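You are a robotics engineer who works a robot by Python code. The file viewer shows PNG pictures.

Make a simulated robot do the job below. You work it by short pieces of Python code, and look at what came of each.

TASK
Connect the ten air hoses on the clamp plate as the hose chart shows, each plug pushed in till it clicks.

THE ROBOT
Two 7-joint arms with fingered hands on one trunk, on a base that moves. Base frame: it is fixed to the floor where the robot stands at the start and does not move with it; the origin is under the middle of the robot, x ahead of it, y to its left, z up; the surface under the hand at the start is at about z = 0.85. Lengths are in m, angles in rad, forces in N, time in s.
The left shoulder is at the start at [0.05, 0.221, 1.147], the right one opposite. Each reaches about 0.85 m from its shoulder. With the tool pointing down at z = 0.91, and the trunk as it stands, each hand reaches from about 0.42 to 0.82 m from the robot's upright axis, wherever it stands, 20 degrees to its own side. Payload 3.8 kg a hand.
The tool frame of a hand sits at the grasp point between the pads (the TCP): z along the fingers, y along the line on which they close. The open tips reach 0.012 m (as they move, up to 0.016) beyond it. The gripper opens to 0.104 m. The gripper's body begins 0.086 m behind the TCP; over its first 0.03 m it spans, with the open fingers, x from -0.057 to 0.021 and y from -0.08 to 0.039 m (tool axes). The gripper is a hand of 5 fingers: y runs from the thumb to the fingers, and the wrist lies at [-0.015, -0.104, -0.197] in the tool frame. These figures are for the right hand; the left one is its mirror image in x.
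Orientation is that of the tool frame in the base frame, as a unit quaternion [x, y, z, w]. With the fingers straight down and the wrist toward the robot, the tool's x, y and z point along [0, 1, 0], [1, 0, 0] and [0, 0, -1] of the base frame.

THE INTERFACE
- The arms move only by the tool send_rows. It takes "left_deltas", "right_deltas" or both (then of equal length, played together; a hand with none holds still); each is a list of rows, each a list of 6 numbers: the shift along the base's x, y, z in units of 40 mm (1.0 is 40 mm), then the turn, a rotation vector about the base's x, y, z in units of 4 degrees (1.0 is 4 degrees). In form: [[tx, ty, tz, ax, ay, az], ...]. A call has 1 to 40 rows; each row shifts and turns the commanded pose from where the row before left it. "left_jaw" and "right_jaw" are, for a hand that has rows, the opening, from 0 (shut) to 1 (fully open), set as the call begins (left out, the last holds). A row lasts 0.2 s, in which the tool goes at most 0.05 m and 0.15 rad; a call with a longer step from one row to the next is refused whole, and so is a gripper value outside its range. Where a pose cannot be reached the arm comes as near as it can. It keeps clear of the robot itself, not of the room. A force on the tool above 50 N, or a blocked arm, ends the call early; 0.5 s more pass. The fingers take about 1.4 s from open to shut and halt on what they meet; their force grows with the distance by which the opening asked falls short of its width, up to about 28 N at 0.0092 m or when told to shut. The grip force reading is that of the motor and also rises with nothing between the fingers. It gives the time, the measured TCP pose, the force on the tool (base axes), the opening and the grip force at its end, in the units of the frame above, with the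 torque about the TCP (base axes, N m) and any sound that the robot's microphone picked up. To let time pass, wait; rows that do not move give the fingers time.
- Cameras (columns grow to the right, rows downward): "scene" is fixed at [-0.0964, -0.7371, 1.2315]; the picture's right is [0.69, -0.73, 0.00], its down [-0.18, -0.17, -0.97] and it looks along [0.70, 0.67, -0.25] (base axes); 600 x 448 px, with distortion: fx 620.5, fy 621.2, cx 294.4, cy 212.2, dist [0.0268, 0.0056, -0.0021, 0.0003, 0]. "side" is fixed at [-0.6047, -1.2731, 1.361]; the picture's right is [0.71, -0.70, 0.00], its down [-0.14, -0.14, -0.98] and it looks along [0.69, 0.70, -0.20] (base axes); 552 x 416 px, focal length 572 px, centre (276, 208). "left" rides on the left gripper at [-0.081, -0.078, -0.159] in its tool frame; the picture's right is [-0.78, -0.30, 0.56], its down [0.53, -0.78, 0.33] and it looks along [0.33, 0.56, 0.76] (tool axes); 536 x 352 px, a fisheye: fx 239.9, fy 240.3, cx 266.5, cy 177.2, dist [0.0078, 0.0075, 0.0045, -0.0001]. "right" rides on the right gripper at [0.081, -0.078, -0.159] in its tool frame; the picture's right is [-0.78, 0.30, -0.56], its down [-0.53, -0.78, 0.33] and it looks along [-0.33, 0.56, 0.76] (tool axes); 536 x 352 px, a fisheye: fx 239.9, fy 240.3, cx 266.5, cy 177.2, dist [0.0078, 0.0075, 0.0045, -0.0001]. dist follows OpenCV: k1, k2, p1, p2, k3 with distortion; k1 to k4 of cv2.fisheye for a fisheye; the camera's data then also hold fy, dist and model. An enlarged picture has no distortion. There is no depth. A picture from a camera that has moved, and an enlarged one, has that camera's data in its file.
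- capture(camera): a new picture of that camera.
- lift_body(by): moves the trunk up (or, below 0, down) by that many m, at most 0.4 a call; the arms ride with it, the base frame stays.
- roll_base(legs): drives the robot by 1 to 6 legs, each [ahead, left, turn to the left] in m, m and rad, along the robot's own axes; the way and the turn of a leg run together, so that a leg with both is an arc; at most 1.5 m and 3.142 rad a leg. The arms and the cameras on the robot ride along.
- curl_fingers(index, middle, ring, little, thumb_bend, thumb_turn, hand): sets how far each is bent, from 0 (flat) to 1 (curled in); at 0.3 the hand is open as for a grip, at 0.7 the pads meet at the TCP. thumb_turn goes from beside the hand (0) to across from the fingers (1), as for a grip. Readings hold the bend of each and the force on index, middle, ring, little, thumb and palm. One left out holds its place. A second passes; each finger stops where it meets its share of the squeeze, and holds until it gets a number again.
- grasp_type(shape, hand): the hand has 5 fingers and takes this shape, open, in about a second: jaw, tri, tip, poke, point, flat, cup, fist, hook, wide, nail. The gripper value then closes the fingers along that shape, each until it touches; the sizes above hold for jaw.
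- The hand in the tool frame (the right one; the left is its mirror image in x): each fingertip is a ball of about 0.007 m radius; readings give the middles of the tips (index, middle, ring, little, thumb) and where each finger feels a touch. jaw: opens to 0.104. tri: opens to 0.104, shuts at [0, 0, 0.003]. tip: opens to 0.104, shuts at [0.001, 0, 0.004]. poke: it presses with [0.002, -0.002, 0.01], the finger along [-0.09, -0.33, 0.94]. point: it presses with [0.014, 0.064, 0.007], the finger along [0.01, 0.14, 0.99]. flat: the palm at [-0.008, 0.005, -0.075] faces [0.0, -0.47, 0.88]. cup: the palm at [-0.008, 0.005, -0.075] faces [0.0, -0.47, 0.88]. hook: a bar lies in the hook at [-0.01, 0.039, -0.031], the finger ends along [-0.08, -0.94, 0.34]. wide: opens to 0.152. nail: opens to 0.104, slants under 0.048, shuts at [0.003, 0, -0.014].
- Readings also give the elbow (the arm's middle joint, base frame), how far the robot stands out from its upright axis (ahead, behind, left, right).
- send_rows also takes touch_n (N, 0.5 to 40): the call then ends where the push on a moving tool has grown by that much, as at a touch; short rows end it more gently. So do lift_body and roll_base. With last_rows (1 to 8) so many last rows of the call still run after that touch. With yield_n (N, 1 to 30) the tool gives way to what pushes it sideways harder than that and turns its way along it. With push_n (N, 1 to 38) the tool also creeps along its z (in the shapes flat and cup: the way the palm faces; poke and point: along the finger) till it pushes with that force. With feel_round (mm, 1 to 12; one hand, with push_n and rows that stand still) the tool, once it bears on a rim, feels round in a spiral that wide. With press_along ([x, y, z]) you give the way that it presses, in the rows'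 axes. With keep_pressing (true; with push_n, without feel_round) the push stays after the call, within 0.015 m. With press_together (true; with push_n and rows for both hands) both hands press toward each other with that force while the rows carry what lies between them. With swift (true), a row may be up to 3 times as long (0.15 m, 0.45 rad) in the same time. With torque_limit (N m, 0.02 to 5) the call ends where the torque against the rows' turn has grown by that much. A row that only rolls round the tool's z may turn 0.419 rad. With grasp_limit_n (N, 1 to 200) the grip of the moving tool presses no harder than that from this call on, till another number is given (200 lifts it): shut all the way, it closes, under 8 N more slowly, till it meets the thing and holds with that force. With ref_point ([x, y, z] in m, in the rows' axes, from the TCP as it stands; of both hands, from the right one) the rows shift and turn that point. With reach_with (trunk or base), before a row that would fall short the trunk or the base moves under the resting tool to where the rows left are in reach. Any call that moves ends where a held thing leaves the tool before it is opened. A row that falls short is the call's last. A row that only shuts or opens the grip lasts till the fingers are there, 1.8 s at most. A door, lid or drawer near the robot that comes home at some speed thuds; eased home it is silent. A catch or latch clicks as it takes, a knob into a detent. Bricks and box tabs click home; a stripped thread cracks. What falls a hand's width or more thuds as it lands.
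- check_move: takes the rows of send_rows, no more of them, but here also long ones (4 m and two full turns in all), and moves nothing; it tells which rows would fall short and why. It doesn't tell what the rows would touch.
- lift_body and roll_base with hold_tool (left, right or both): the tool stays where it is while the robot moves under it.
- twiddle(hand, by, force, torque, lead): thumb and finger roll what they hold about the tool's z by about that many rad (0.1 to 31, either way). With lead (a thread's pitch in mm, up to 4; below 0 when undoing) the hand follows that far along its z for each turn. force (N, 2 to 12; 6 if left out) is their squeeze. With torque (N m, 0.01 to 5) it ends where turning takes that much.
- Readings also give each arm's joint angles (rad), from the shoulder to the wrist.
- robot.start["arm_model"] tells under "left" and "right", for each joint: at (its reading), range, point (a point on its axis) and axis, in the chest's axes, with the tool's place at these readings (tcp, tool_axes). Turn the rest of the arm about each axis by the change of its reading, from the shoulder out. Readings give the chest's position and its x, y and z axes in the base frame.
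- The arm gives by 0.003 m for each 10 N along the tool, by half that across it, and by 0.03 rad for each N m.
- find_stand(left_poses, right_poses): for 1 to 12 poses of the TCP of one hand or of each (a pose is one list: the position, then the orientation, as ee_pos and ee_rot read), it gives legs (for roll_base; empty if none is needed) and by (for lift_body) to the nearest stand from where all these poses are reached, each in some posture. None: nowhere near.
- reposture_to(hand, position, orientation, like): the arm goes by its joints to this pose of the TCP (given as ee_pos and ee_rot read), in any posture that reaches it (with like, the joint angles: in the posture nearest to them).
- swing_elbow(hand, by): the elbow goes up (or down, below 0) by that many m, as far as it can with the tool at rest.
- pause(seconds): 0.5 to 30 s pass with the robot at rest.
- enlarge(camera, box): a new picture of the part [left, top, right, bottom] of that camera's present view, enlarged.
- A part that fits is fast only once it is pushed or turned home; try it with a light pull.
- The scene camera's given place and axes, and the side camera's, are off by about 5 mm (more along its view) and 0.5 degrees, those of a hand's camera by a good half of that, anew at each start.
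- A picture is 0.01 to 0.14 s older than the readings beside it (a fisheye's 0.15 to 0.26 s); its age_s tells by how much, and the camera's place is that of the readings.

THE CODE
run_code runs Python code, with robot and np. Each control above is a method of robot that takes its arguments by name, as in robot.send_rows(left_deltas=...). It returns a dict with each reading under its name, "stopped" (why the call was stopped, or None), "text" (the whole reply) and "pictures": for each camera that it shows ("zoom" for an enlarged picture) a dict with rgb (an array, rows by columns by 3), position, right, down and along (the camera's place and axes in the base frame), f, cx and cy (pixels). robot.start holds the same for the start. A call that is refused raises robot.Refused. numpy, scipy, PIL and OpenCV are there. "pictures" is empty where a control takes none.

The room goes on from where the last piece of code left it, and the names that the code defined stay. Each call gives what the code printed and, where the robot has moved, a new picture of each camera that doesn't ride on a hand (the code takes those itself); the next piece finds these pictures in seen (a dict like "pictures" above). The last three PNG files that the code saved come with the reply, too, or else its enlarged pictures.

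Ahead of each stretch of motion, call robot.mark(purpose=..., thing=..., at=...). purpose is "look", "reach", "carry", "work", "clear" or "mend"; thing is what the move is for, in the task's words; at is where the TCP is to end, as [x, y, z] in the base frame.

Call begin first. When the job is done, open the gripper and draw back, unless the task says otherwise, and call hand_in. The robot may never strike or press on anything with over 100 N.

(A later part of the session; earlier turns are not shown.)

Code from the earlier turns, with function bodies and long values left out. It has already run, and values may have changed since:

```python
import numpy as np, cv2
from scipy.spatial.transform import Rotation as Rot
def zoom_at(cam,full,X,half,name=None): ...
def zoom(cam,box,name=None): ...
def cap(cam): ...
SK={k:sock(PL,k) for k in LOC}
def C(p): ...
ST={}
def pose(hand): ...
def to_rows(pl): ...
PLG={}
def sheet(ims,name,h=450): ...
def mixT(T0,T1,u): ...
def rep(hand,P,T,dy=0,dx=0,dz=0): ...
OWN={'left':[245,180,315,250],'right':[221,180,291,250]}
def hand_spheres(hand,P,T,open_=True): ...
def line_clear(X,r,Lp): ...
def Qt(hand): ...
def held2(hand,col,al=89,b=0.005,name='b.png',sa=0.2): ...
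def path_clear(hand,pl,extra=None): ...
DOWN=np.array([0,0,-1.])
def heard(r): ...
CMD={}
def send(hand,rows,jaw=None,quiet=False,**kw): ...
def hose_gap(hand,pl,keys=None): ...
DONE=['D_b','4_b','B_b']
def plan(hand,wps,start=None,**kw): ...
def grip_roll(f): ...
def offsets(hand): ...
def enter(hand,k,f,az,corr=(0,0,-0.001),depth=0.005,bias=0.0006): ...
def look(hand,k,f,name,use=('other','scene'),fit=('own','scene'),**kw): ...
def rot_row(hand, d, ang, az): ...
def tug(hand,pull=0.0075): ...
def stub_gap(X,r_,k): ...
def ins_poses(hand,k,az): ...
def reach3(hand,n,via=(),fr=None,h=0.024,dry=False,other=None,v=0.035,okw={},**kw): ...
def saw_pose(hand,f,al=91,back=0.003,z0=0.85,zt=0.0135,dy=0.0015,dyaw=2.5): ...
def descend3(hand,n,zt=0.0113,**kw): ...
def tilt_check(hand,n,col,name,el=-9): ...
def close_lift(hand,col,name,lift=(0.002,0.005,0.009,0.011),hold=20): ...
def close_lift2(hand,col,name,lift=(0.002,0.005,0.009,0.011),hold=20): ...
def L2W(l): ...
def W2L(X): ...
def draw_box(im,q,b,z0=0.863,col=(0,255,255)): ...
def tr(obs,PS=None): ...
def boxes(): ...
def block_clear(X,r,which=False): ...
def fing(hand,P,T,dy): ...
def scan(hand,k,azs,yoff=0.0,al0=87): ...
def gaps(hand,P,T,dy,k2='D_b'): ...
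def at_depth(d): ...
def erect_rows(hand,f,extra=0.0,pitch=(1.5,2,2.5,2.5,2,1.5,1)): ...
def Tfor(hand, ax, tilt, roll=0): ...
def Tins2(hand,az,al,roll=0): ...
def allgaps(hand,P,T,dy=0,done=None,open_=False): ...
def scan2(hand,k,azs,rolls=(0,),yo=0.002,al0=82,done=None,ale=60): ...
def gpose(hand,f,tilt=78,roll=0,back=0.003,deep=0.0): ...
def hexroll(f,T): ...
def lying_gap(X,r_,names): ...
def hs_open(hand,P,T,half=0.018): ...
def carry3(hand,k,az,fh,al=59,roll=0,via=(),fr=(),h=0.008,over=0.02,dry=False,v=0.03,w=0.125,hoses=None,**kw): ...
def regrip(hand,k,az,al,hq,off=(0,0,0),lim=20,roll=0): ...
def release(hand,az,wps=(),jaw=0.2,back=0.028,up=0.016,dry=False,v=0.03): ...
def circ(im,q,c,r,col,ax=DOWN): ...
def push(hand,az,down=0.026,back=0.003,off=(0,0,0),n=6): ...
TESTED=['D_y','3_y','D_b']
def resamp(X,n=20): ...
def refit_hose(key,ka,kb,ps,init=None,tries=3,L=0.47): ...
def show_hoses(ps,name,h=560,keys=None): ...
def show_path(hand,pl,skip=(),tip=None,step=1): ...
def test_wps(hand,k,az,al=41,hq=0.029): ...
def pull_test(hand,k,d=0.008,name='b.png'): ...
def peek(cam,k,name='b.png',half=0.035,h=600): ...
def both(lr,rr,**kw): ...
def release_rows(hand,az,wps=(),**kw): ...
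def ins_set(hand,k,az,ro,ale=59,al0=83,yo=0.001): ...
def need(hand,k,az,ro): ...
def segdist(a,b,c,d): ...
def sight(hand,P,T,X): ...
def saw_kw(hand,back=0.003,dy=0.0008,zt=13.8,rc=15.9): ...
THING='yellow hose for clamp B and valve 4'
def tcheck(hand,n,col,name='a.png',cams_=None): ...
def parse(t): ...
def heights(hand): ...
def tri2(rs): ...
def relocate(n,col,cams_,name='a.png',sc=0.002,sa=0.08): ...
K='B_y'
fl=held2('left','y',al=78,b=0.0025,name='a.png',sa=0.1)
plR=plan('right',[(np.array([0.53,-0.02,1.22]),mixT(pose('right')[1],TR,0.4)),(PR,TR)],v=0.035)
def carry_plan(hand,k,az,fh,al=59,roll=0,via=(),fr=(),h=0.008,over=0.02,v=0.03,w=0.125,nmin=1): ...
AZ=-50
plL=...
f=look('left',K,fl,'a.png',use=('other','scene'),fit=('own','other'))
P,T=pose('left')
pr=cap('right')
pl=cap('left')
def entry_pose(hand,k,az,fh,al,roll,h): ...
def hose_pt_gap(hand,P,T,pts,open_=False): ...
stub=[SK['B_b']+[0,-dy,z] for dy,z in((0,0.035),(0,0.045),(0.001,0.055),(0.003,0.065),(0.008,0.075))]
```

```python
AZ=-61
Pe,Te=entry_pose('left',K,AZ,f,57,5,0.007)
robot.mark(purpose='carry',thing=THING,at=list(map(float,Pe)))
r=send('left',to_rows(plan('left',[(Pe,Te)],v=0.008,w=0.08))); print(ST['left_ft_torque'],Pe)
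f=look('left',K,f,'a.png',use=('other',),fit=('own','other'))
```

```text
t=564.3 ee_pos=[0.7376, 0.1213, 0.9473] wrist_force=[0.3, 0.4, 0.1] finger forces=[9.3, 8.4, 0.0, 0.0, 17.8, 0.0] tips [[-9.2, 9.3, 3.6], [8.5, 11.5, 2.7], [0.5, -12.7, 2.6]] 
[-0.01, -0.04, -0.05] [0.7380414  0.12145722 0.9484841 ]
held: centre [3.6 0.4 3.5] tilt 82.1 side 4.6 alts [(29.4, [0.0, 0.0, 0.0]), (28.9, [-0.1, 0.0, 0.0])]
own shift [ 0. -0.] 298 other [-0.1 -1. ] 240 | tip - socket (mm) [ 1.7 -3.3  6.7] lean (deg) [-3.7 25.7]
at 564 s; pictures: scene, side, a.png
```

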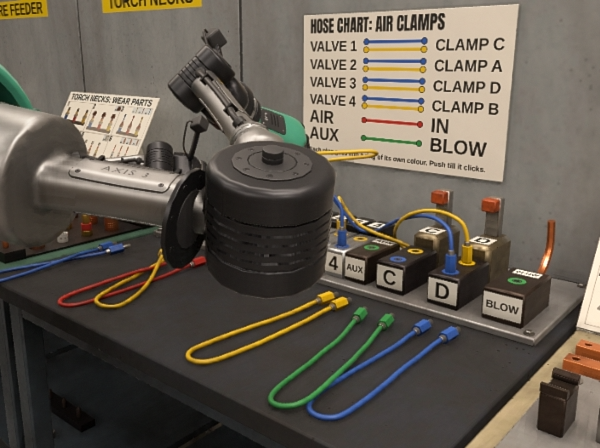

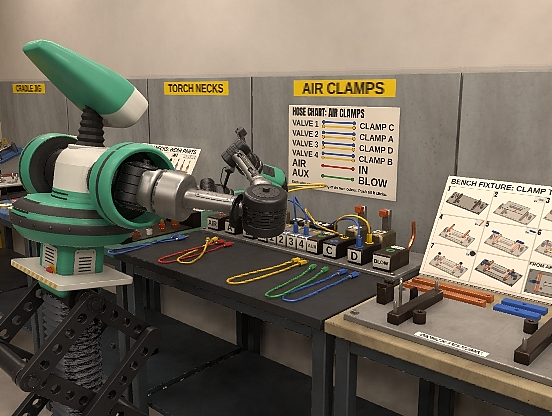

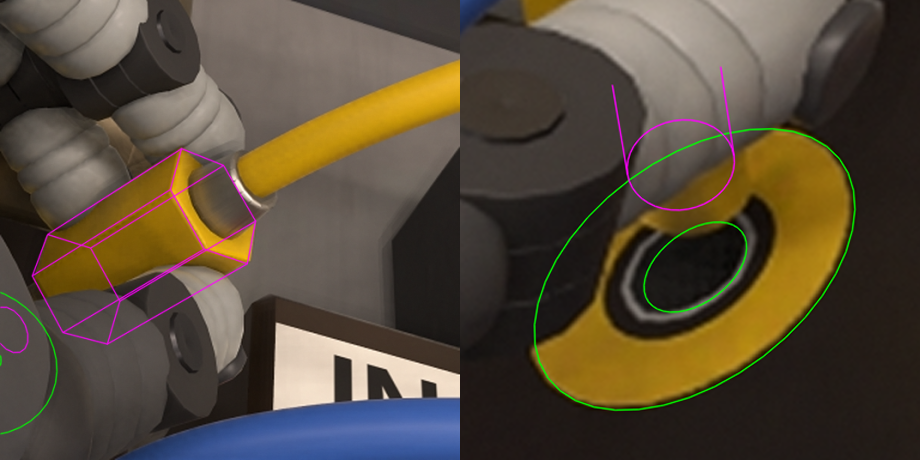

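```python
r=enter('left',K,f,AZ,corr=tuple(0.0013*f['ax']+[0.0003,-0.0002,0]),depth=0.004); print(ST['left_ft_torque'],ST['left_touch'])
f=look('left',K,f,'a.png',use=('other',),fit=('own','other'))
```

```text
t=565.4 ee_pos=[0.7361, 0.126, 0.9394] wrist_force=[0.0, -0.2, 0.3] finger forces=[9.2, 8.9, 0.1, 0.0, 17.4, 0.0] tips [[-9.2, 9.3, 3.6], [8.5, 11.5, 2.7], [0.5, -12.7, 2.6]] 
[0.06, -0.02, -0.03] [[-0.0086, 0.0063, 0.0039], [0.0093, 0.0078, 0.0023], None, None, [-0.0001, -0.0085, 0.0029]]
held: centre [ 3.7 -1.5  3.9] tilt 79.7 side 6.0 alts [(34.1, [0.0, 0.0, 0.0]), (32.8, [-0.3, 0.1, -0.0])]
own shift [-1.2 -0.6] 421 other [-0.4 -1.1] 224 | tip - socket (mm) [ 1.1  0.2 -2. ] lean (deg) [-1.1 24.5]
at 566 s; pictures: scene, side, a.png
```

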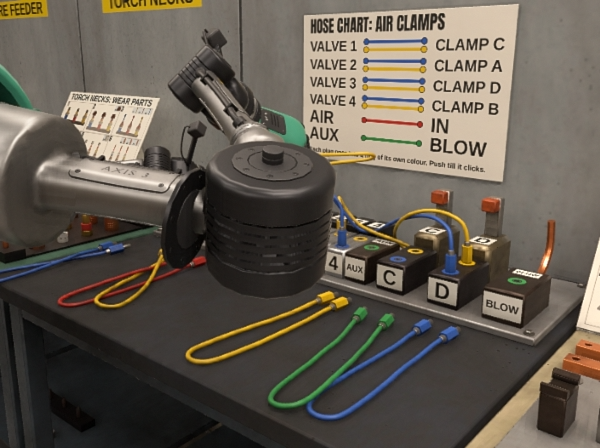

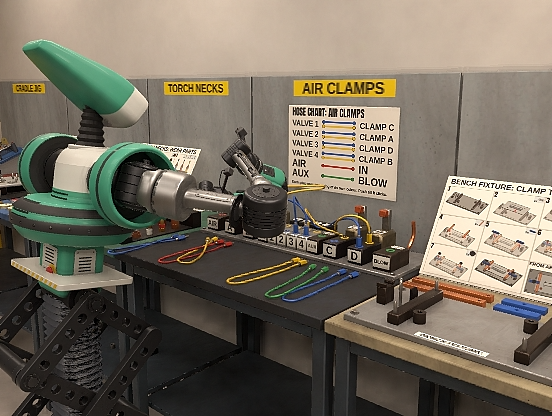

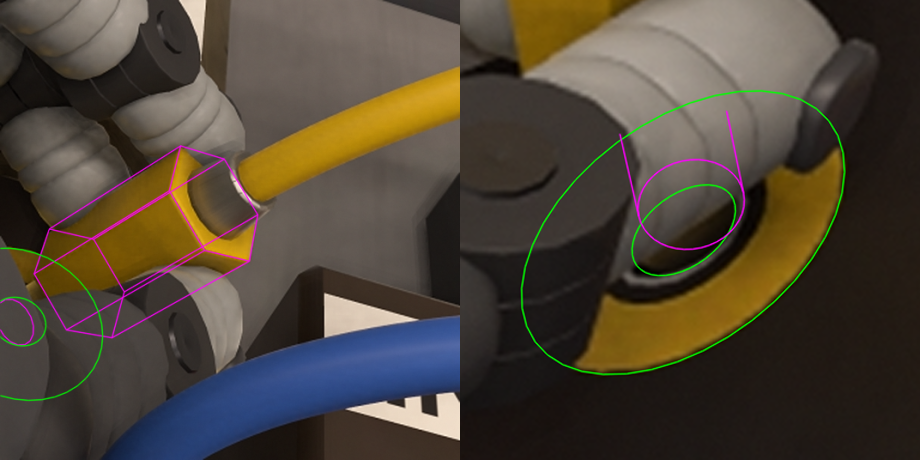

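```python
robot.mark(purpose='work',thing=THING,at=list(map(float,SK[K]+[0,0,0.022])))
rows=erect_rows('left',f); r=send('left',rows); print(ST['left_ft_torque'],ST['left_touch'],heard(r))
f0=dict(f); P,T=pose('left'); f0['at']=T.T@DOWN; f0['ct']=T.T@(SK[K]+[0,0,0.021]-P)
f=look('left',K,f0,'a.png',use=('other',),fit=('own','other'))
```

```text
t=567.3 ee_pos=[0.7333, 0.1376, 0.9317] wrist_force=[-3.0, -0.3, 4.8] finger forces=[9.8, 5.7, 0.0, 0.0, 17.9, 0.0] tips [[-11.8, 8.7, 4.4], [7.4, 10.0, 2.3], [-1.4, -9.0, 2.0]] 
[-0.08, 0.04, 0.03] [[-0.0092, 0.008, 0.0043], [0.006, 0.0066, 0.009], None, None, [-0.0021, -0.0064, 0.0012]] []
held: centre [-2.7  0.4  2.8] tilt 49.5 side -7.2 alts [(53.2, [0.0, 0.0, 0.0]), (52.8, [0.0, -0.1, 0.0])]
own shift [0.4 0.6] 329 other [-1.6 -2.7] 237 | tip - socket (mm) [ 0.2 -0.  -6.8] lean (deg) [1.2 5.3]
at 567 s; pictures: scene, side, a.png
```

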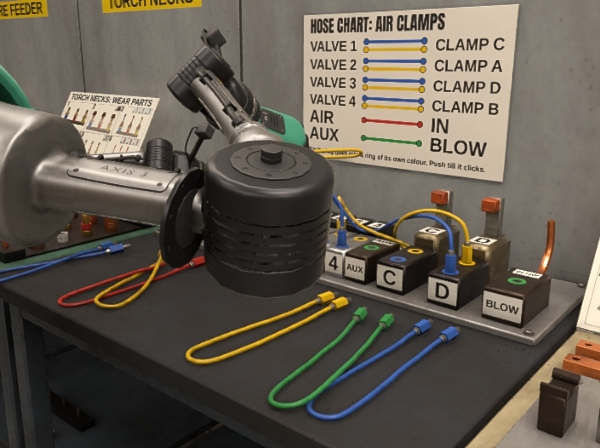

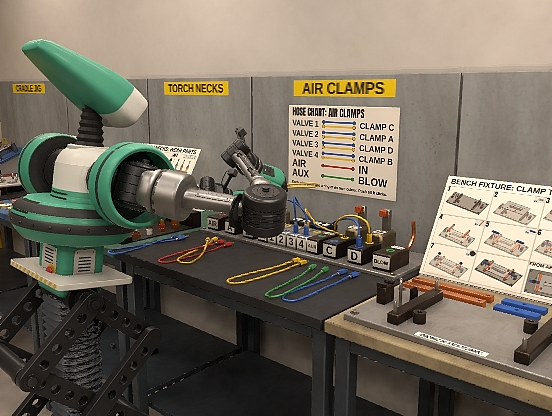

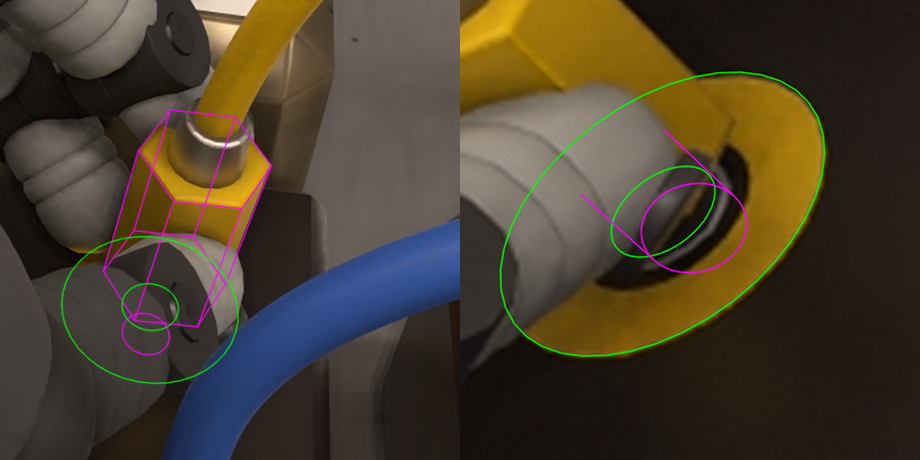

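```python
r=regrip('left',K,AZ,41,0.036,lim=22,roll=2); print(ST['left_touch'],offsets('left'))
p=peek('right',K,name='a.png',h=450); sheet([p,zoom('left',OWN['left'])],'a.png',450)
```

```text
t=569.3 ee_pos=[0.7334, 0.1377, 0.9485] wrist_force=[0.3, 0.7, 0.1] finger forces=[0.0, 0.0, 0.0, 0.1, 0.1, 0.0] tips [[-9.1, 17.5, 4.3], [8.0, 17.3, 3.4], [0.2, -17.4, 2.8]] 
t=571.5 ee_pos=[0.7331, 0.1381, 0.9485] wrist_force=[-0.4, 1.0, 3.5] finger forces=[7.2, 9.2, 0.0, 0.0, 15.8, 0.0] tips [[-8.8, 8.8, 5.0], [8.4, 10.3, 5.0], [-0.6, -10.6, 2.7]] 
[[-0.0069, 0.0037, 0.0028], [0.0073, 0.0065, 0.0102], None, None, [-0.0007, -0.0073, 0.0062]] [-2.2, 5.2, 3.5]
at 572 s; pictures: scene, side, a.png
```

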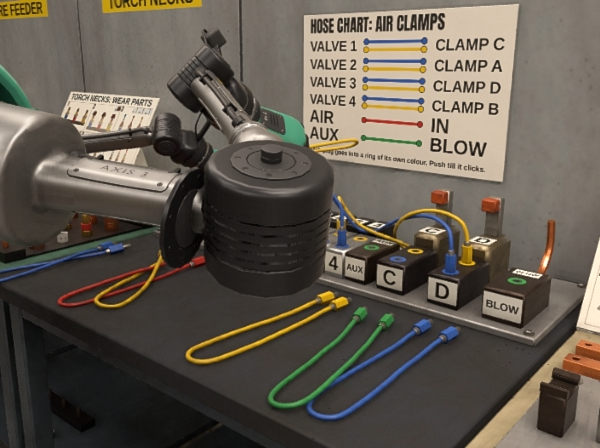

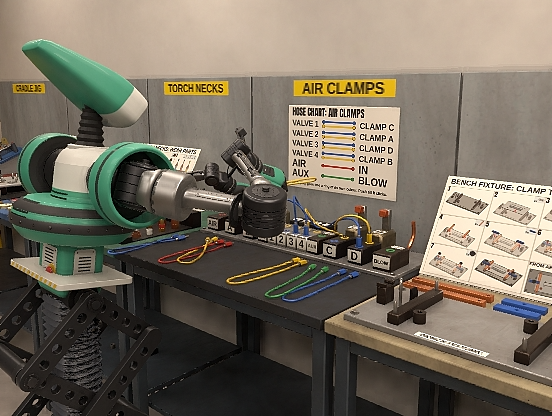

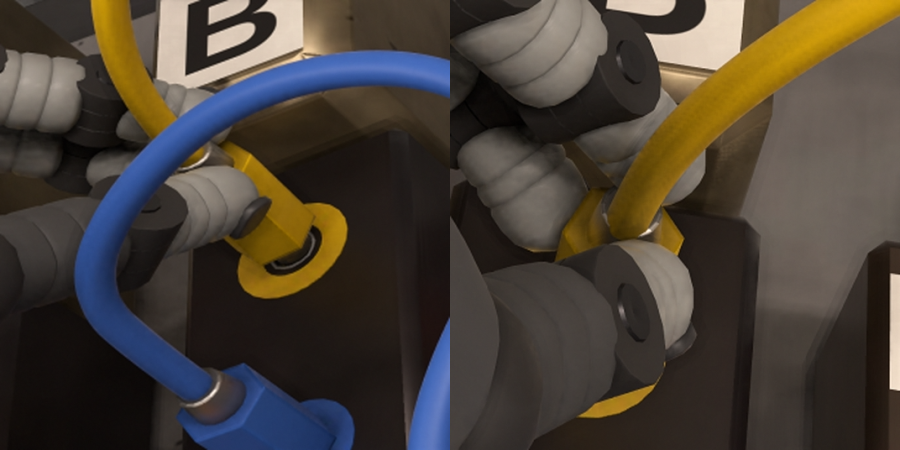

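```python
r=push('left',AZ,down=0.027,back=0.003)
p=peek('right',K,name=None); sheet([p,zoom('left',OWN['left'])],'a.png',450)
```

```text
t=573.5 ee_pos=[0.7333, 0.1407, 0.9434] wrist_force=[2.5, 1.9, 28.9] finger forces=[0.0, 0.0, 0.0, 0.1, 33.2, 0.0] tips [[-3.1, 6.7, 3.3], [6.1, 7.0, 4.2], [-3.0, -10.8, 3.0]] ['heard: snap']
['heard: snap'] [None, None, None, None, [-0.0008, -0.008, 0.0047]] [-0.14, -0.06, -0.04]
at 574 s; pictures: scene, side, a.png
```

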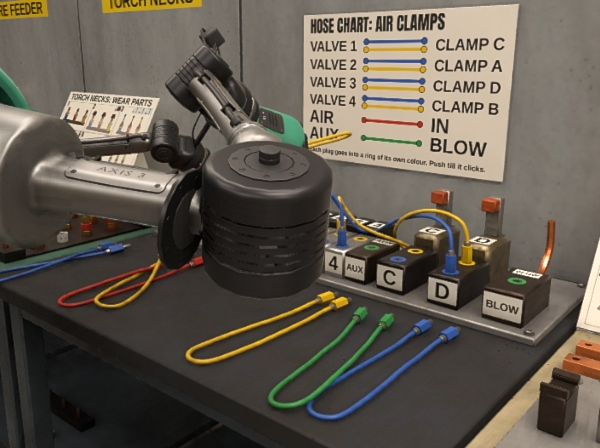

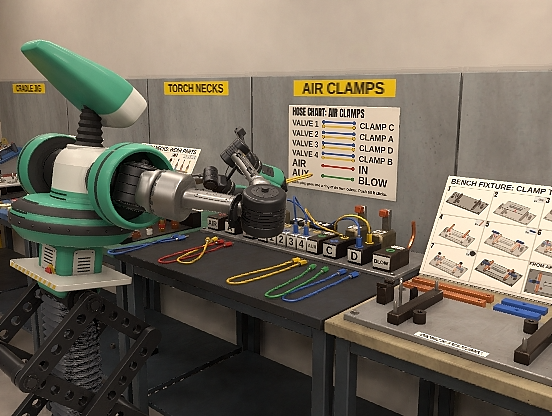

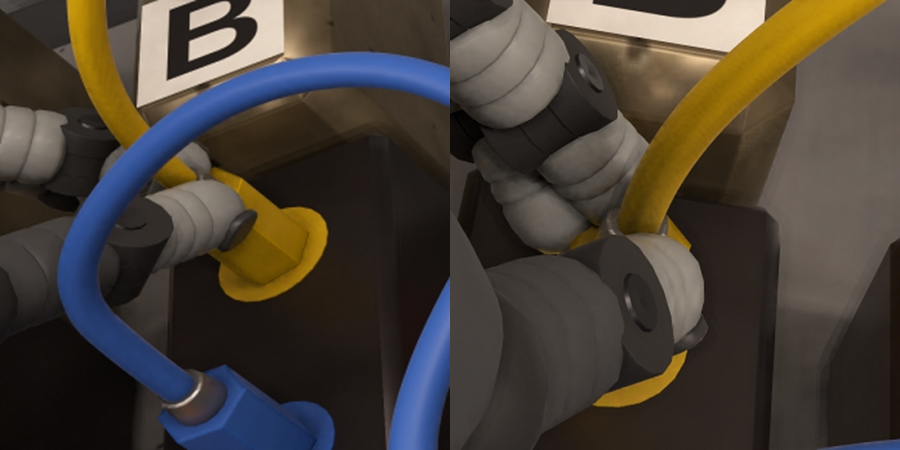

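```python
robot.mark(purpose='work',thing=THING,at=list(map(float,SK[K]+[0,0,0.029])))
r=regrip('left',K,AZ,41,0.027,lim=22,roll=2); print(ST['left_touch'],offsets('left'))
z0=pose('left')[0][2]; F0=ST['left_wrist_force'][2]
if ST['left_finger forces'][4]>5:
    r=tug('left',0.0085); print('rise',round(1000*(pose('left')[0][2]-z0),1),heard(r))
p=peek('right',K,name=None); sheet([p,zoom('left',OWN['left'])],'a.png',450)
```

```text
t=574.6 ee_pos=[0.737, 0.1385, 0.9428] wrist_force=[0.7, -0.3, -0.5] finger forces=[0.0, 0.0, 0.0, 0.0, 0.0, 0.0] tips [[-9.5, 17.6, 3.8], [9.4, 17.5, 3.4], [0.7, -20.3, 2.7]] 
t=576.4 ee_pos=[0.7345, 0.1375, 0.9419] wrist_force=[-2.5, 0.0, -0.5] finger forces=[5.5, 8.5, 0.0, 0.0, 15.5, 0.0] tips [[-7.8, 5.5, 4.0], [9.3, 9.6, 2.9], [0.1, -13.9, 2.8]] 
[[-0.0055, 0.0027, 0.0018], [0.0067, 0.0071, 0.006], None, None, [0.0005, -0.0076, 0.0038]] [-2.2, 3.1, 1.0]
t=577.5 ee_pos=[0.7354, 0.1384, 0.944] wrist_force=[-3.1, 1.3, -6.7] finger forces=[3.2, 14.8, 0.0, 0.0, 20.0, 0.0] tips [[-11.1, 2.6, 3.4], [6.6, 9.8, 3.8], [-2.1, -8.4, 2.1]] 
rise 2.1 []
at 578 s; pictures: scene, side, a.png
```

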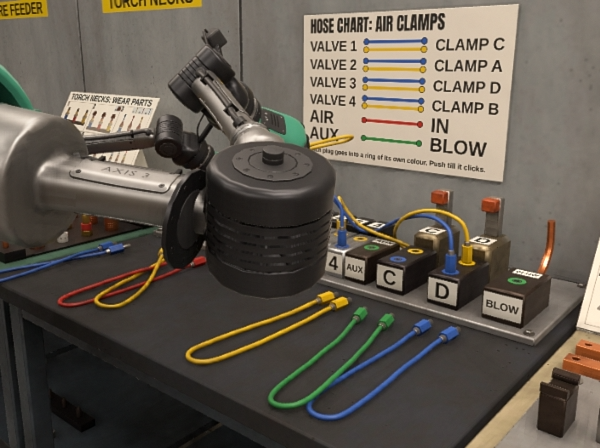

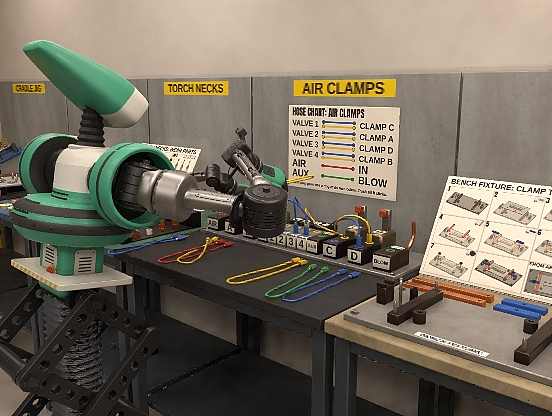

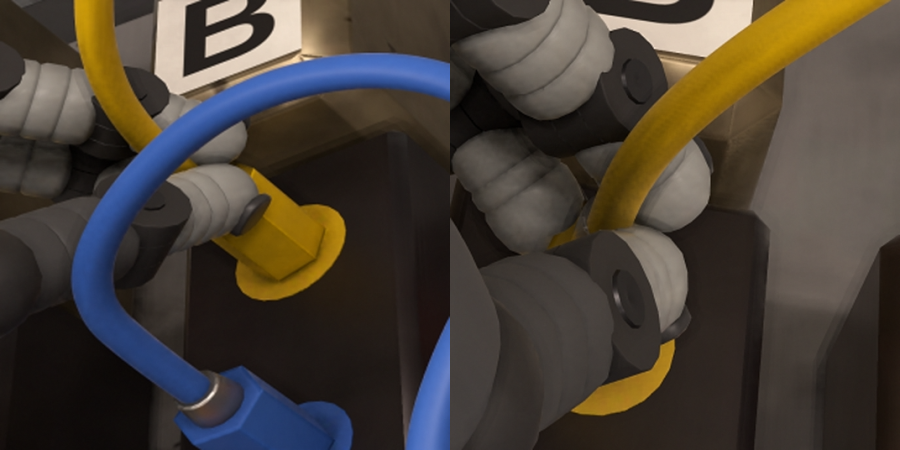

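```python
DONE.append('B_y'); TESTED.append('B_y') if isinstance(TESTED,list) else TESTED.add('B_y')
fh=held2('right','y',al=112,b=0.002,name='b.png',sa=0.1)
S1=cap('scene'); D1=cap('side'); pr=cap('right'); pl=cap('left')
sheet([pl,pr],'a.png',450)
```

```text
held: centre [-2.7  2.   3.2] tilt 110.2 side 0.1 alts [(42.0, [0.0, 0.0, 0.0]), (41.1, [-0.0, -0.0, 0.1]), (40.2, [-0.4, -0.1, 0.7]), (39.8, [-0.1, -0.1, 0.1])]
at 578 s; pictures: b.png, a.png
```

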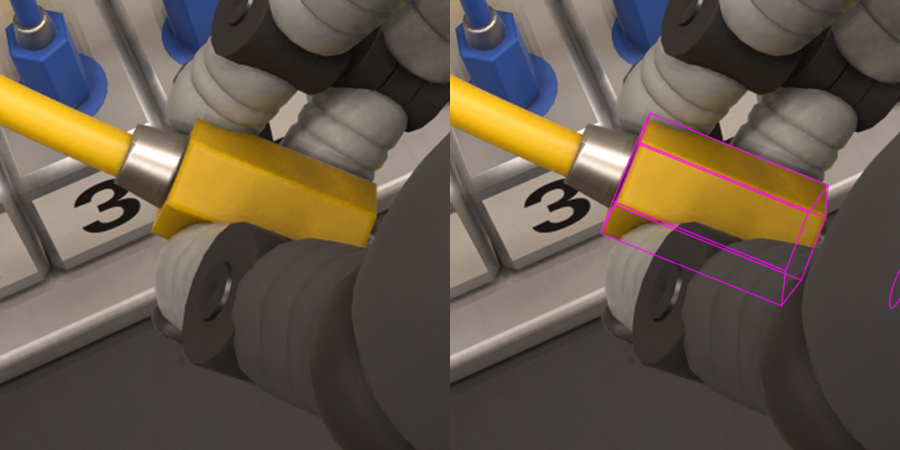

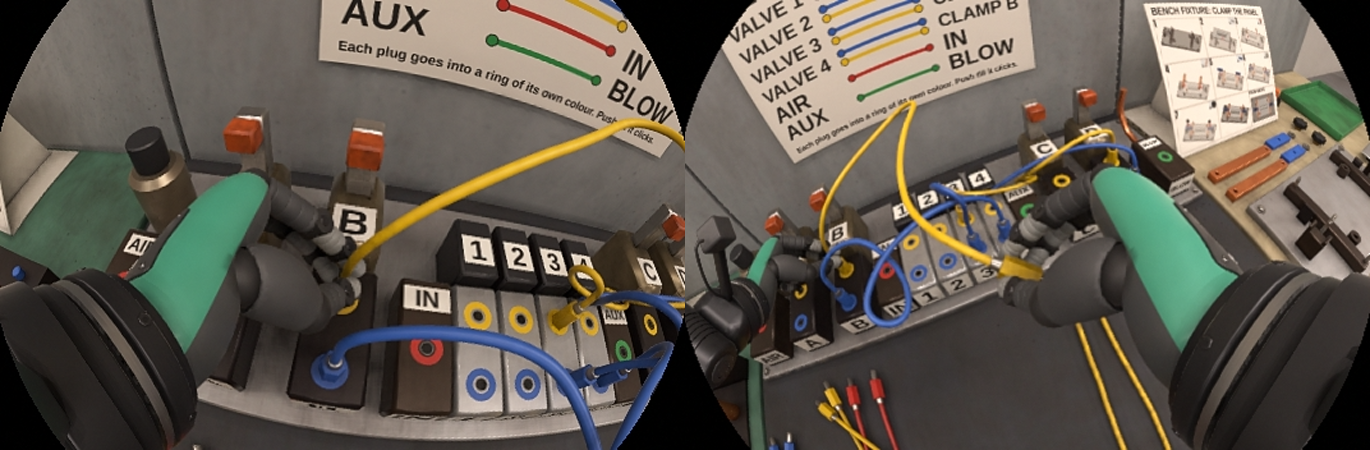

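```python
for al in(35,40,45,50,55):
    Tt=Tins2('right',55,al,0); a=Tt@fh['at']; tipc=fh['ct']+0.0255*fh['at']; Pt=np.array([0.55,-0.10,0.8548])-Tt@tipc
    Xs,rs=hand_spheres('right',Pt,Tt,open_=True); zz=Xs[:,2]-rs
    print(al,'el %.0f'%np.degrees(np.arcsin(a[2])),np.round(Pt,3),'min z',np.round(1000*(zz[:27].min()-0.851),1),np.round(1000*(zz[27:].min()-0.851),1),rep('right',Pt,Tt))
```

```text
35 el -15 [ 0.563 -0.078  0.865] min z -1.0 5.0 ([0.88, 0.97, -1.05, 2.11, 0.34, -1.16, 1.98], 0.4, [0.21, -0.39, 1.02])
40 el -20 [ 0.562 -0.079  0.868] min z 0.8 7.3 ([1.07, 1.06, -1.3, 2.13, 0.3, -1.03, 2.19], 0.39, [0.21, -0.4, 1.05])
45 el -25 [ 0.561 -0.08   0.87 ] min z 2.5 6.1 ([0.69, 1.02, -0.92, 2.14, 0.22, -0.98, 2.09], 0.37, [0.18, -0.4, 1.01])
50 el -30 [ 0.561 -0.081  0.872] min z 4.1 3.2 ([0.58, 1.03, -0.84, 2.15, 0.15, -0.88, 2.14], 0.37, [0.16, -0.4, 1.0])
55 el -35 [ 0.56  -0.083  0.873] min z 5.7 0.2 ([0.45, 1.01, -0.73, 2.14, 0.08, -0.79, 2.19], 0.37, [0.15, -0.4, 0.99])
at 578 s; pictures: none, as the robot has not moved
```

```python
TL=Tins2('left',-64,42,0); PLo=np.array([0.60,0.165,1.005])
lw=[(np.array([0.675,0.215,0.995]),mixT(pose('left')[1],TL,0.5)),(PLo,TL)]
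plL=release('left',AZ,lw,dry=True); print(path_clear('left',plL),hose_gap('left',plL,['4Bb']))
Tt=Tins2('right',55,46,0); tipc=fh['ct']+0.0255*fh['at']; Pt=np.array([0.55,-0.10,0.8553])-Tt@tipc
plR=plan('right',[(Pt+[-0.01,-0.005,0.03],Tt),(Pt,Tt,0.008)],v=0.025)
robot.mark(purpose='mend',thing=THING,at=list(map(float,Pt)))
r=both(release_rows('left',AZ,lw),to_rows(plR),left_jaw=0.2); print(offsets('right'))
S1=cap('scene'); D1=cap('side'); pr=cap('right'); pl=cap('left')
sheet([pl,pr],'a.png',450); sheet([zoom_at('left',C(pl),Pt,30)],'b.png',450)
```

```text
[25, 35, 50, 63, 72, 80, 91, 100, 104] [4, 11, 26, 46, 61, 63, 58, 61, 64]
t=580.7 ee_pos=[0.6003, 0.168, 1.0032] wrist_force=[0.4, 0.3, 0.6] finger forces=[0.1, 0.0, 0.0, 0.1, 0.1, 0.0] tips [[-8.9, 16.1, 4.3], [8.3, 17.8, 3.7], [-0.4, -18.3, 3.1]] 
t=580.7 ee_pos=[0.5608, -0.0803, 0.8707] wrist_force=[0.0, 0.0, -0.4] finger forces=[10.1, 8.0, 0.0, 0.0, 18.0, 0.0] tips [[10.3, 14.7, 5.1], [-7.8, 15.5, 5.3], [1.7, -9.1, 3.6]] 
[0.3, -1.8, 1.1]
at 581 s; pictures: scene, side, a.png, b.png
```

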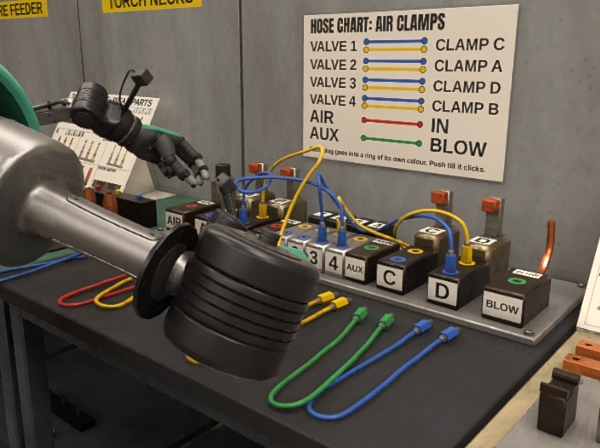

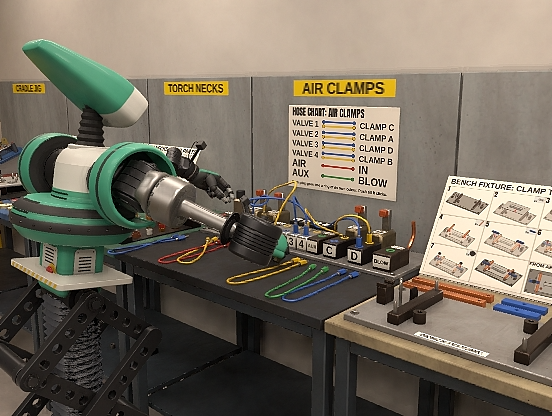

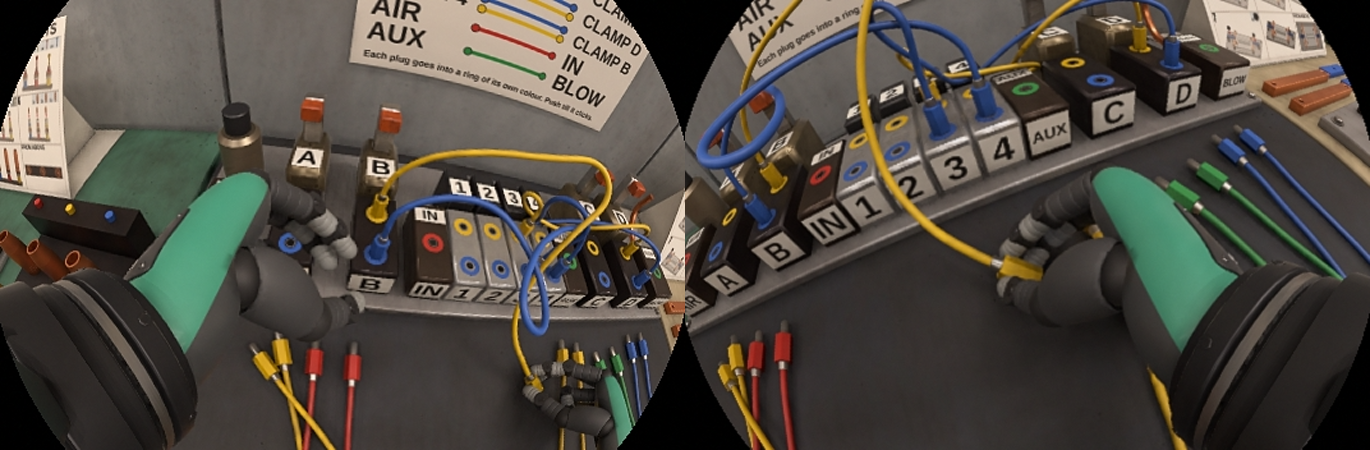

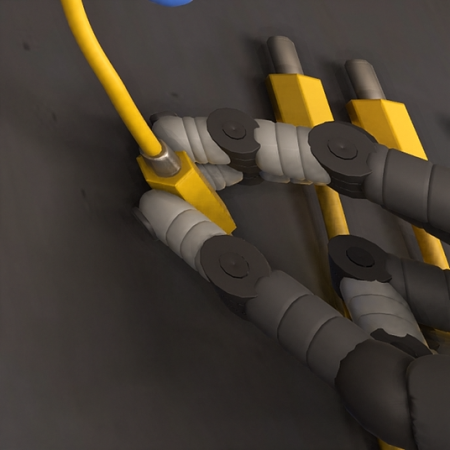

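```python
r=send('right',[[0]*6]*2,jaw=0.22)
_=cap('side'); P,T=pose('right'); PLG['y1a']={'c':P+T@fh['ct'],'ax':T@fh['at']}
f=relocate('y1a','y',('right','left'),sc=0.004,sa=0.2); print('in tool',np.round(T.T@(f['c']-P)*1000,1),hexroll(f,T),np.degrees(np.arccos(f['ax']@T[:,2])))
```

```text
t=582.4 ee_pos=[0.561, -0.0803, 0.8703] wrist_force=[0.3, -0.1, 0.7] finger forces=[0.0, 0.0, 0.0, 0.1, 0.0, 0.0] tips [[9.3, 18.7, 3.4], [-7.7, 17.8, 3.4], [0.2, -19.7, 2.8]] 
y1a [ 0.562  -0.0678  0.8646] az -111.6 el -24.4 roll 40 cost -75.8 
[(75.8, [0.0, 0.0, 0.0]), (75.5, [-0.1, 0.0, 0.0]), (74.8, [0.0, 0.0, -0.0]), (72.0, [-0.8, -0.2, 0.8])]
in tool [ 3.5 -6.4 11.7] -26.07491338196634 110.1375403924425
at 583 s; pictures: scene, side, a.png
```

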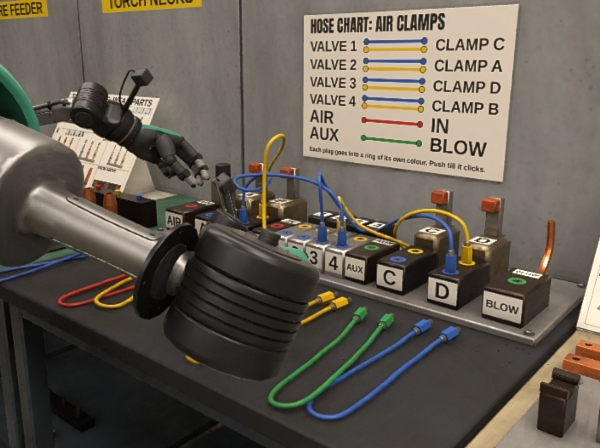

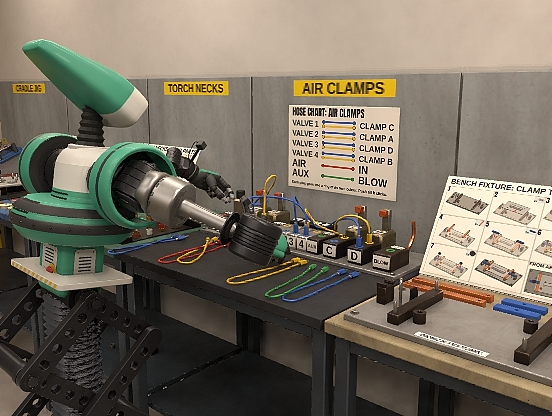

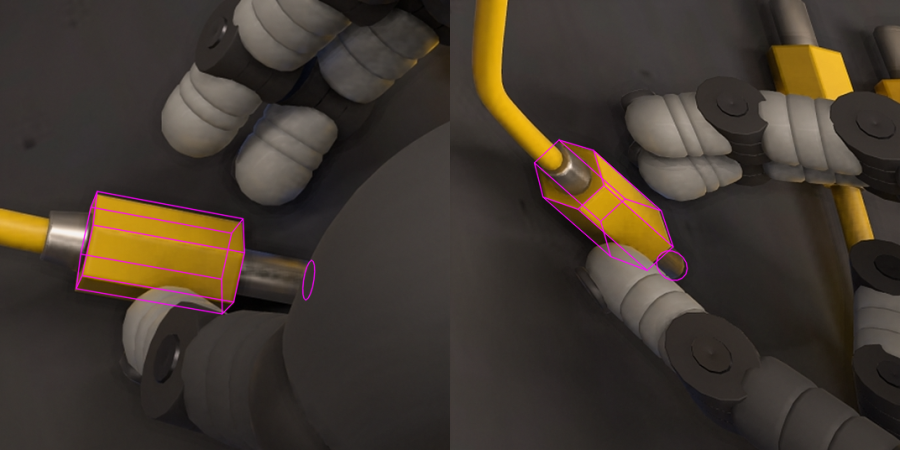

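```python
for roll in(-15,-10,-5,0,5,10,15):
    Pg,Tg=gpose('right',f,78,roll,back=0.0025); Xs,rs=hand_spheres('right',Pg,Tg,open_=True); zz=Xs[:,2]-rs
    print(roll,'hexroll %.0f'%hexroll(f,Tg),np.round(Pg,4),'min z',np.round(1000*(zz[:27].min()-0.851),1),np.round(1000*(zz[27:].min()-0.851),1),np.round(np.degrees(Rot.from_matrix(Tg@T.T).as_rotvec())),rep('right',Pg,Tg))
```

```text
-15 hexroll -5 [ 0.5639 -0.0668  0.869 ] min z 0.5 13.3 [-24.  26.  23.] ([1.36, 0.84, -1.34, 1.8, 1.0, -1.27, 1.36], 0.71, [0.28, -0.36, 1.08])
-10 hexroll -10 [ 0.5636 -0.0668  0.8691] min z 2.1 11.6 [-26.  23.  20.] ([1.33, 0.85, -1.33, 1.87, 0.88, -1.29, 1.44], 0.64, [0.27, -0.36, 1.07])
-5 hexroll -15 [ 0.5633 -0.0667  0.8691] min z 3.7 10.0 [-27.  19.  16.] ([1.29, 0.85, -1.32, 1.92, 0.75, -1.32, 1.52], 0.59, [0.27, -0.36, 1.07])
0 hexroll -20 [ 0.563  -0.0666  0.8692] min z 5.3 8.3 [-29.  16.  13.] ([1.25, 0.84, -1.31, 1.97, 0.62, -1.36, 1.6], 0.54, [0.27, -0.36, 1.06])
5 hexroll -25 [ 0.5627 -0.0665  0.8692] min z 7.0 6.5 [-31.  12.  10.] ([1.2, 0.83, -1.3, 2.01, 0.49, -1.4, 1.66], 0.5, [0.27, -0.36, 1.05])
10 hexroll 30 [ 0.5624 -0.0664  0.8692] min z 8.6 4.8 [-33.   9.   6.] ([1.15, 0.81, -1.29, 2.04, 0.35, -1.46, 1.7], 0.48, [0.26, -0.35, 1.04])
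15 hexroll 25 [ 0.5622 -0.0662  0.8692] min z 10.1 3.2 [-34.   6.   3.] ([1.08, 0.78, -1.27, 2.06, 0.21, -1.51, 1.73], 0.46, [0.26, -0.35, 1.02])
at 583 s; pictures: none, as the robot has not moved
```

```python
Pg,Tg=gpose('right',f,78,8,back=0.002); P,T=pose('right')
w1=P+T@np.array([0,-0.004,0])+[0,0,0.002]
robot.mark(purpose='mend',thing=THING,at=list(map(float,Pg)))
r=send('right',to_rows(plan('right',[(w1,mixT(T,Tg,0.15)),(Pg,Tg)],v=0.005,w=0.11,blend=0.003)))
_=cap('side'); P,T=pose('right')
f=relocate('y1a','y',('right','left'),sc=0.003,sa=0.12); print('in tool',np.round(T.T@(f['c']-P)*1000,1),hexroll(f,T),np.degrees(np.arccos(f['ax']@T[:,2])))
```

```text
t=584.7 ee_pos=[0.5625, -0.0667, 0.8689] wrist_force=[0.2, -0.6, 0.0] finger forces=[0.0, 0.0, 0.0, 0.0, 0.1, 0.1] tips [[9.1, 18.0, 4.1], [-7.7, 17.8, 3.4], [0.2, -19.7, 2.8]] 
y1a [ 0.5623 -0.0685  0.8632] az -110.9 el -25.5 roll 39 cost -108.0 
[(108.0, [0.0, 0.0, 0.0]), (107.5, [0.0, -0.0, 0.0]), (107.4, [-0.0, 0.0, -0.0]), (102.9, [0.1, -0.0, -0.2])]
in tool [-3.  -0.1  5.2] -29.001481922410804 77.08918986714018
at 585 s; pictures: scene, side, a.png
```

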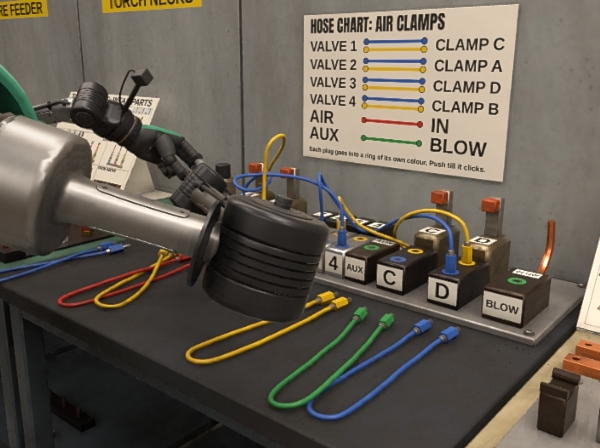

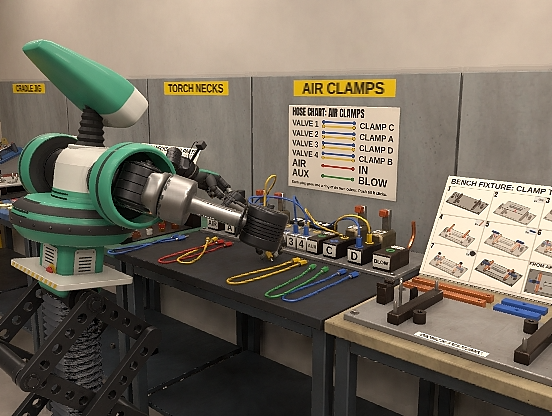

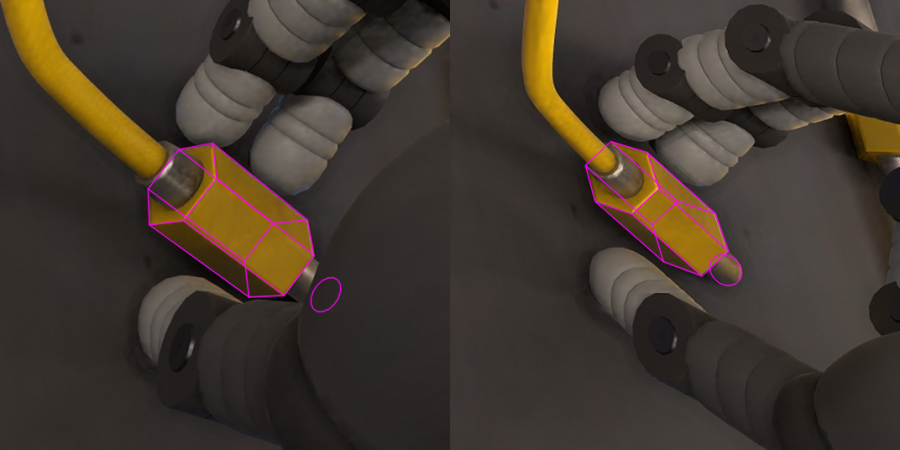

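```python
d=T@np.array([-0.0008,0,0.0012])
r=send('right',[[*map(float,d/0.04),0,0,0],[0]*6,[0]*6,[0]*6],jaw=0,grasp_limit_n=19); print(offsets('right'))
_=cap('side')
fh=held2('right','y',al=77,b=0.002,name='b.png',sa=0.1); print(grip_roll(fh))
K='4_y'; AZ=66; DEST=SK[K].copy()
plR=carry3('right',K,AZ,fh,al=57,roll=6,via=[(0.575,-0.09,0.93),(0.64,-0.165,0.99),(0.715,-0.145,0.985)],fr=[0.3,0.8,1],h=0.007,over=0.014,dry=True)
```

```text
t=586.0 ee_pos=[0.5635, -0.0668, 0.8673] wrist_force=[0.2, 0.4, 0.4] finger forces=[8.4, 9.2, 0.0, 0.0, 17.6, 0.0] tips [[8.0, 10.2, 4.2], [-7.8, 10.6, 4.3], [0.0, -13.0, 2.4]] 
[0.5, 0.8, 0.5]
held: centre [-3.4 -1.1  3.8] tilt 76.4 side 2.0 alts [(39.8, [0.0, 0.0, 0.0]), (39.3, [-0.3, 0.3, 0.3]), (39.1, [-0.3, 0.2, 0.3]), (38.5, [-0.2, 0.2, 0.3])]
-29.732156353224532
15 turn [ 40. -17.   6.] q [ 1.22  0.77 -1.17  1.38  0.84 -0.39  1.53] elbow [ 0.28 -0.34  1.05] err 0.0001 lean [ -0.8 -20.5]
[ 0.555 -0.095  0.857] [13 13 80 92] [86, 91, 144, 429]
[ 0.559 -0.101  0.874] [31 31 78 85] [85, 86, 139, 453]
[ 0.566 -0.109  0.896] [55 56 74 77] [78, 84, 136, 487]
[ 0.578 -0.122  0.913] [66 76 70 69] [70, 82, 134, 521]
[ 0.594 -0.137  0.927] [65 85 64 61] [63, 82, 127, 546]
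[ 0.611 -0.153  0.939] [61 80 64 59] [61, 85, 113, 564]
[ 0.628 -0.167  0.951] [62 77 67 60] [62, 91, 97, 582]
[ 0.65  -0.172  0.958] [62 69 67 58] [59, 81, 77, 591]
[ 0.676 -0.166  0.957] [61 58 56 47] [48, 63, 55, 590]
[ 0.702 -0.155  0.954] [58 52 42 31] [32, 44, 33, 585]
[ 0.722 -0.139  0.948] [53 45 32 20] [21, 34, 18, 573]
[ 0.735 -0.117  0.94 ] [39 37 26 12] [10, 29, 9, 555]
[ 0.744 -0.101  0.931] [25 27 21  8] [5, 19, 1, 541]
[ 0.748 -0.096  0.922] [16 19 14  4] [2, 11, -5, 537]
[ 0.748 -0.096  0.919] [13 15 13  2] [2, 9, -8, 537]
entry [6 5 8 2]
at 586 s; pictures: scene, side, b.png
```

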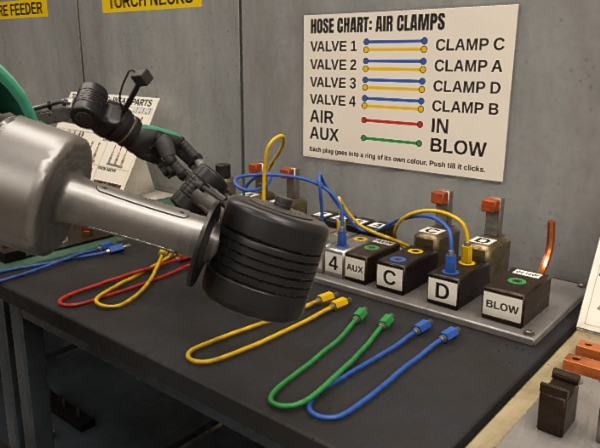

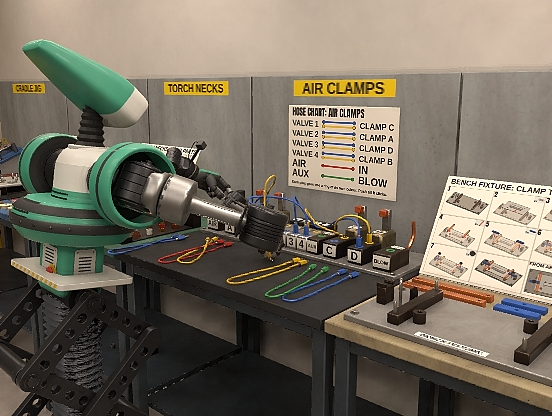

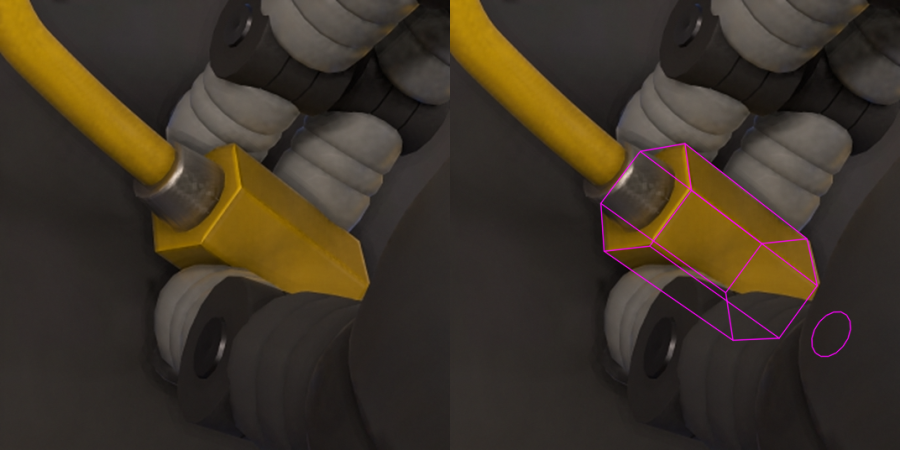

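```python
print(pose('right')[0])
r=carry3('right',K,AZ,fh,al=56,roll=6,via=[(0.572,-0.09,0.95),(0.635,-0.16,1.03),(0.72,-0.14,1.01)],fr=[0.3,0.8,1],h=0.007,over=0.016); print(offsets('right'),ST['right_ft_torque'])
S1=cap('scene'); D1=cap('side')
f=look('right',K,fh,'a.png',use=('other',),fit=('own','other'))
sheet([cap('left'),cap('right')],'b.png',450)
```

```text
[ 0.5635 -0.0668  0.8673]
t=589.7 ee_pos=[0.7482, -0.0872, 0.9513] wrist_force=[0.9, -0.1, 0.6] finger forces=[9.4, 9.8, 0.0, 0.0, 19.2, 0.0] tips [[8.7, 10.2, 4.0], [-8.7, 10.6, 4.0], [-1.1, -14.6, 2.7]] 
[-0.4, 0.3, 0.0] [-0.01, 0.01, 0.0]
held: centre [-2.6 -2.3  2.5] tilt 78.4 side 1.5 alts [(37.3, [0.0, 0.0, 0.0]), (36.8, [0.0, -0.0, 0.0])]
own shift [-0.3  0. ] 257 other [-0.2  1.1] 714 | tip - socket (mm) [-1.7  1.4 11.2] lean (deg) [ -2.2 -23.3]
at 590 s; pictures: scene, side, a.png, b.png
```

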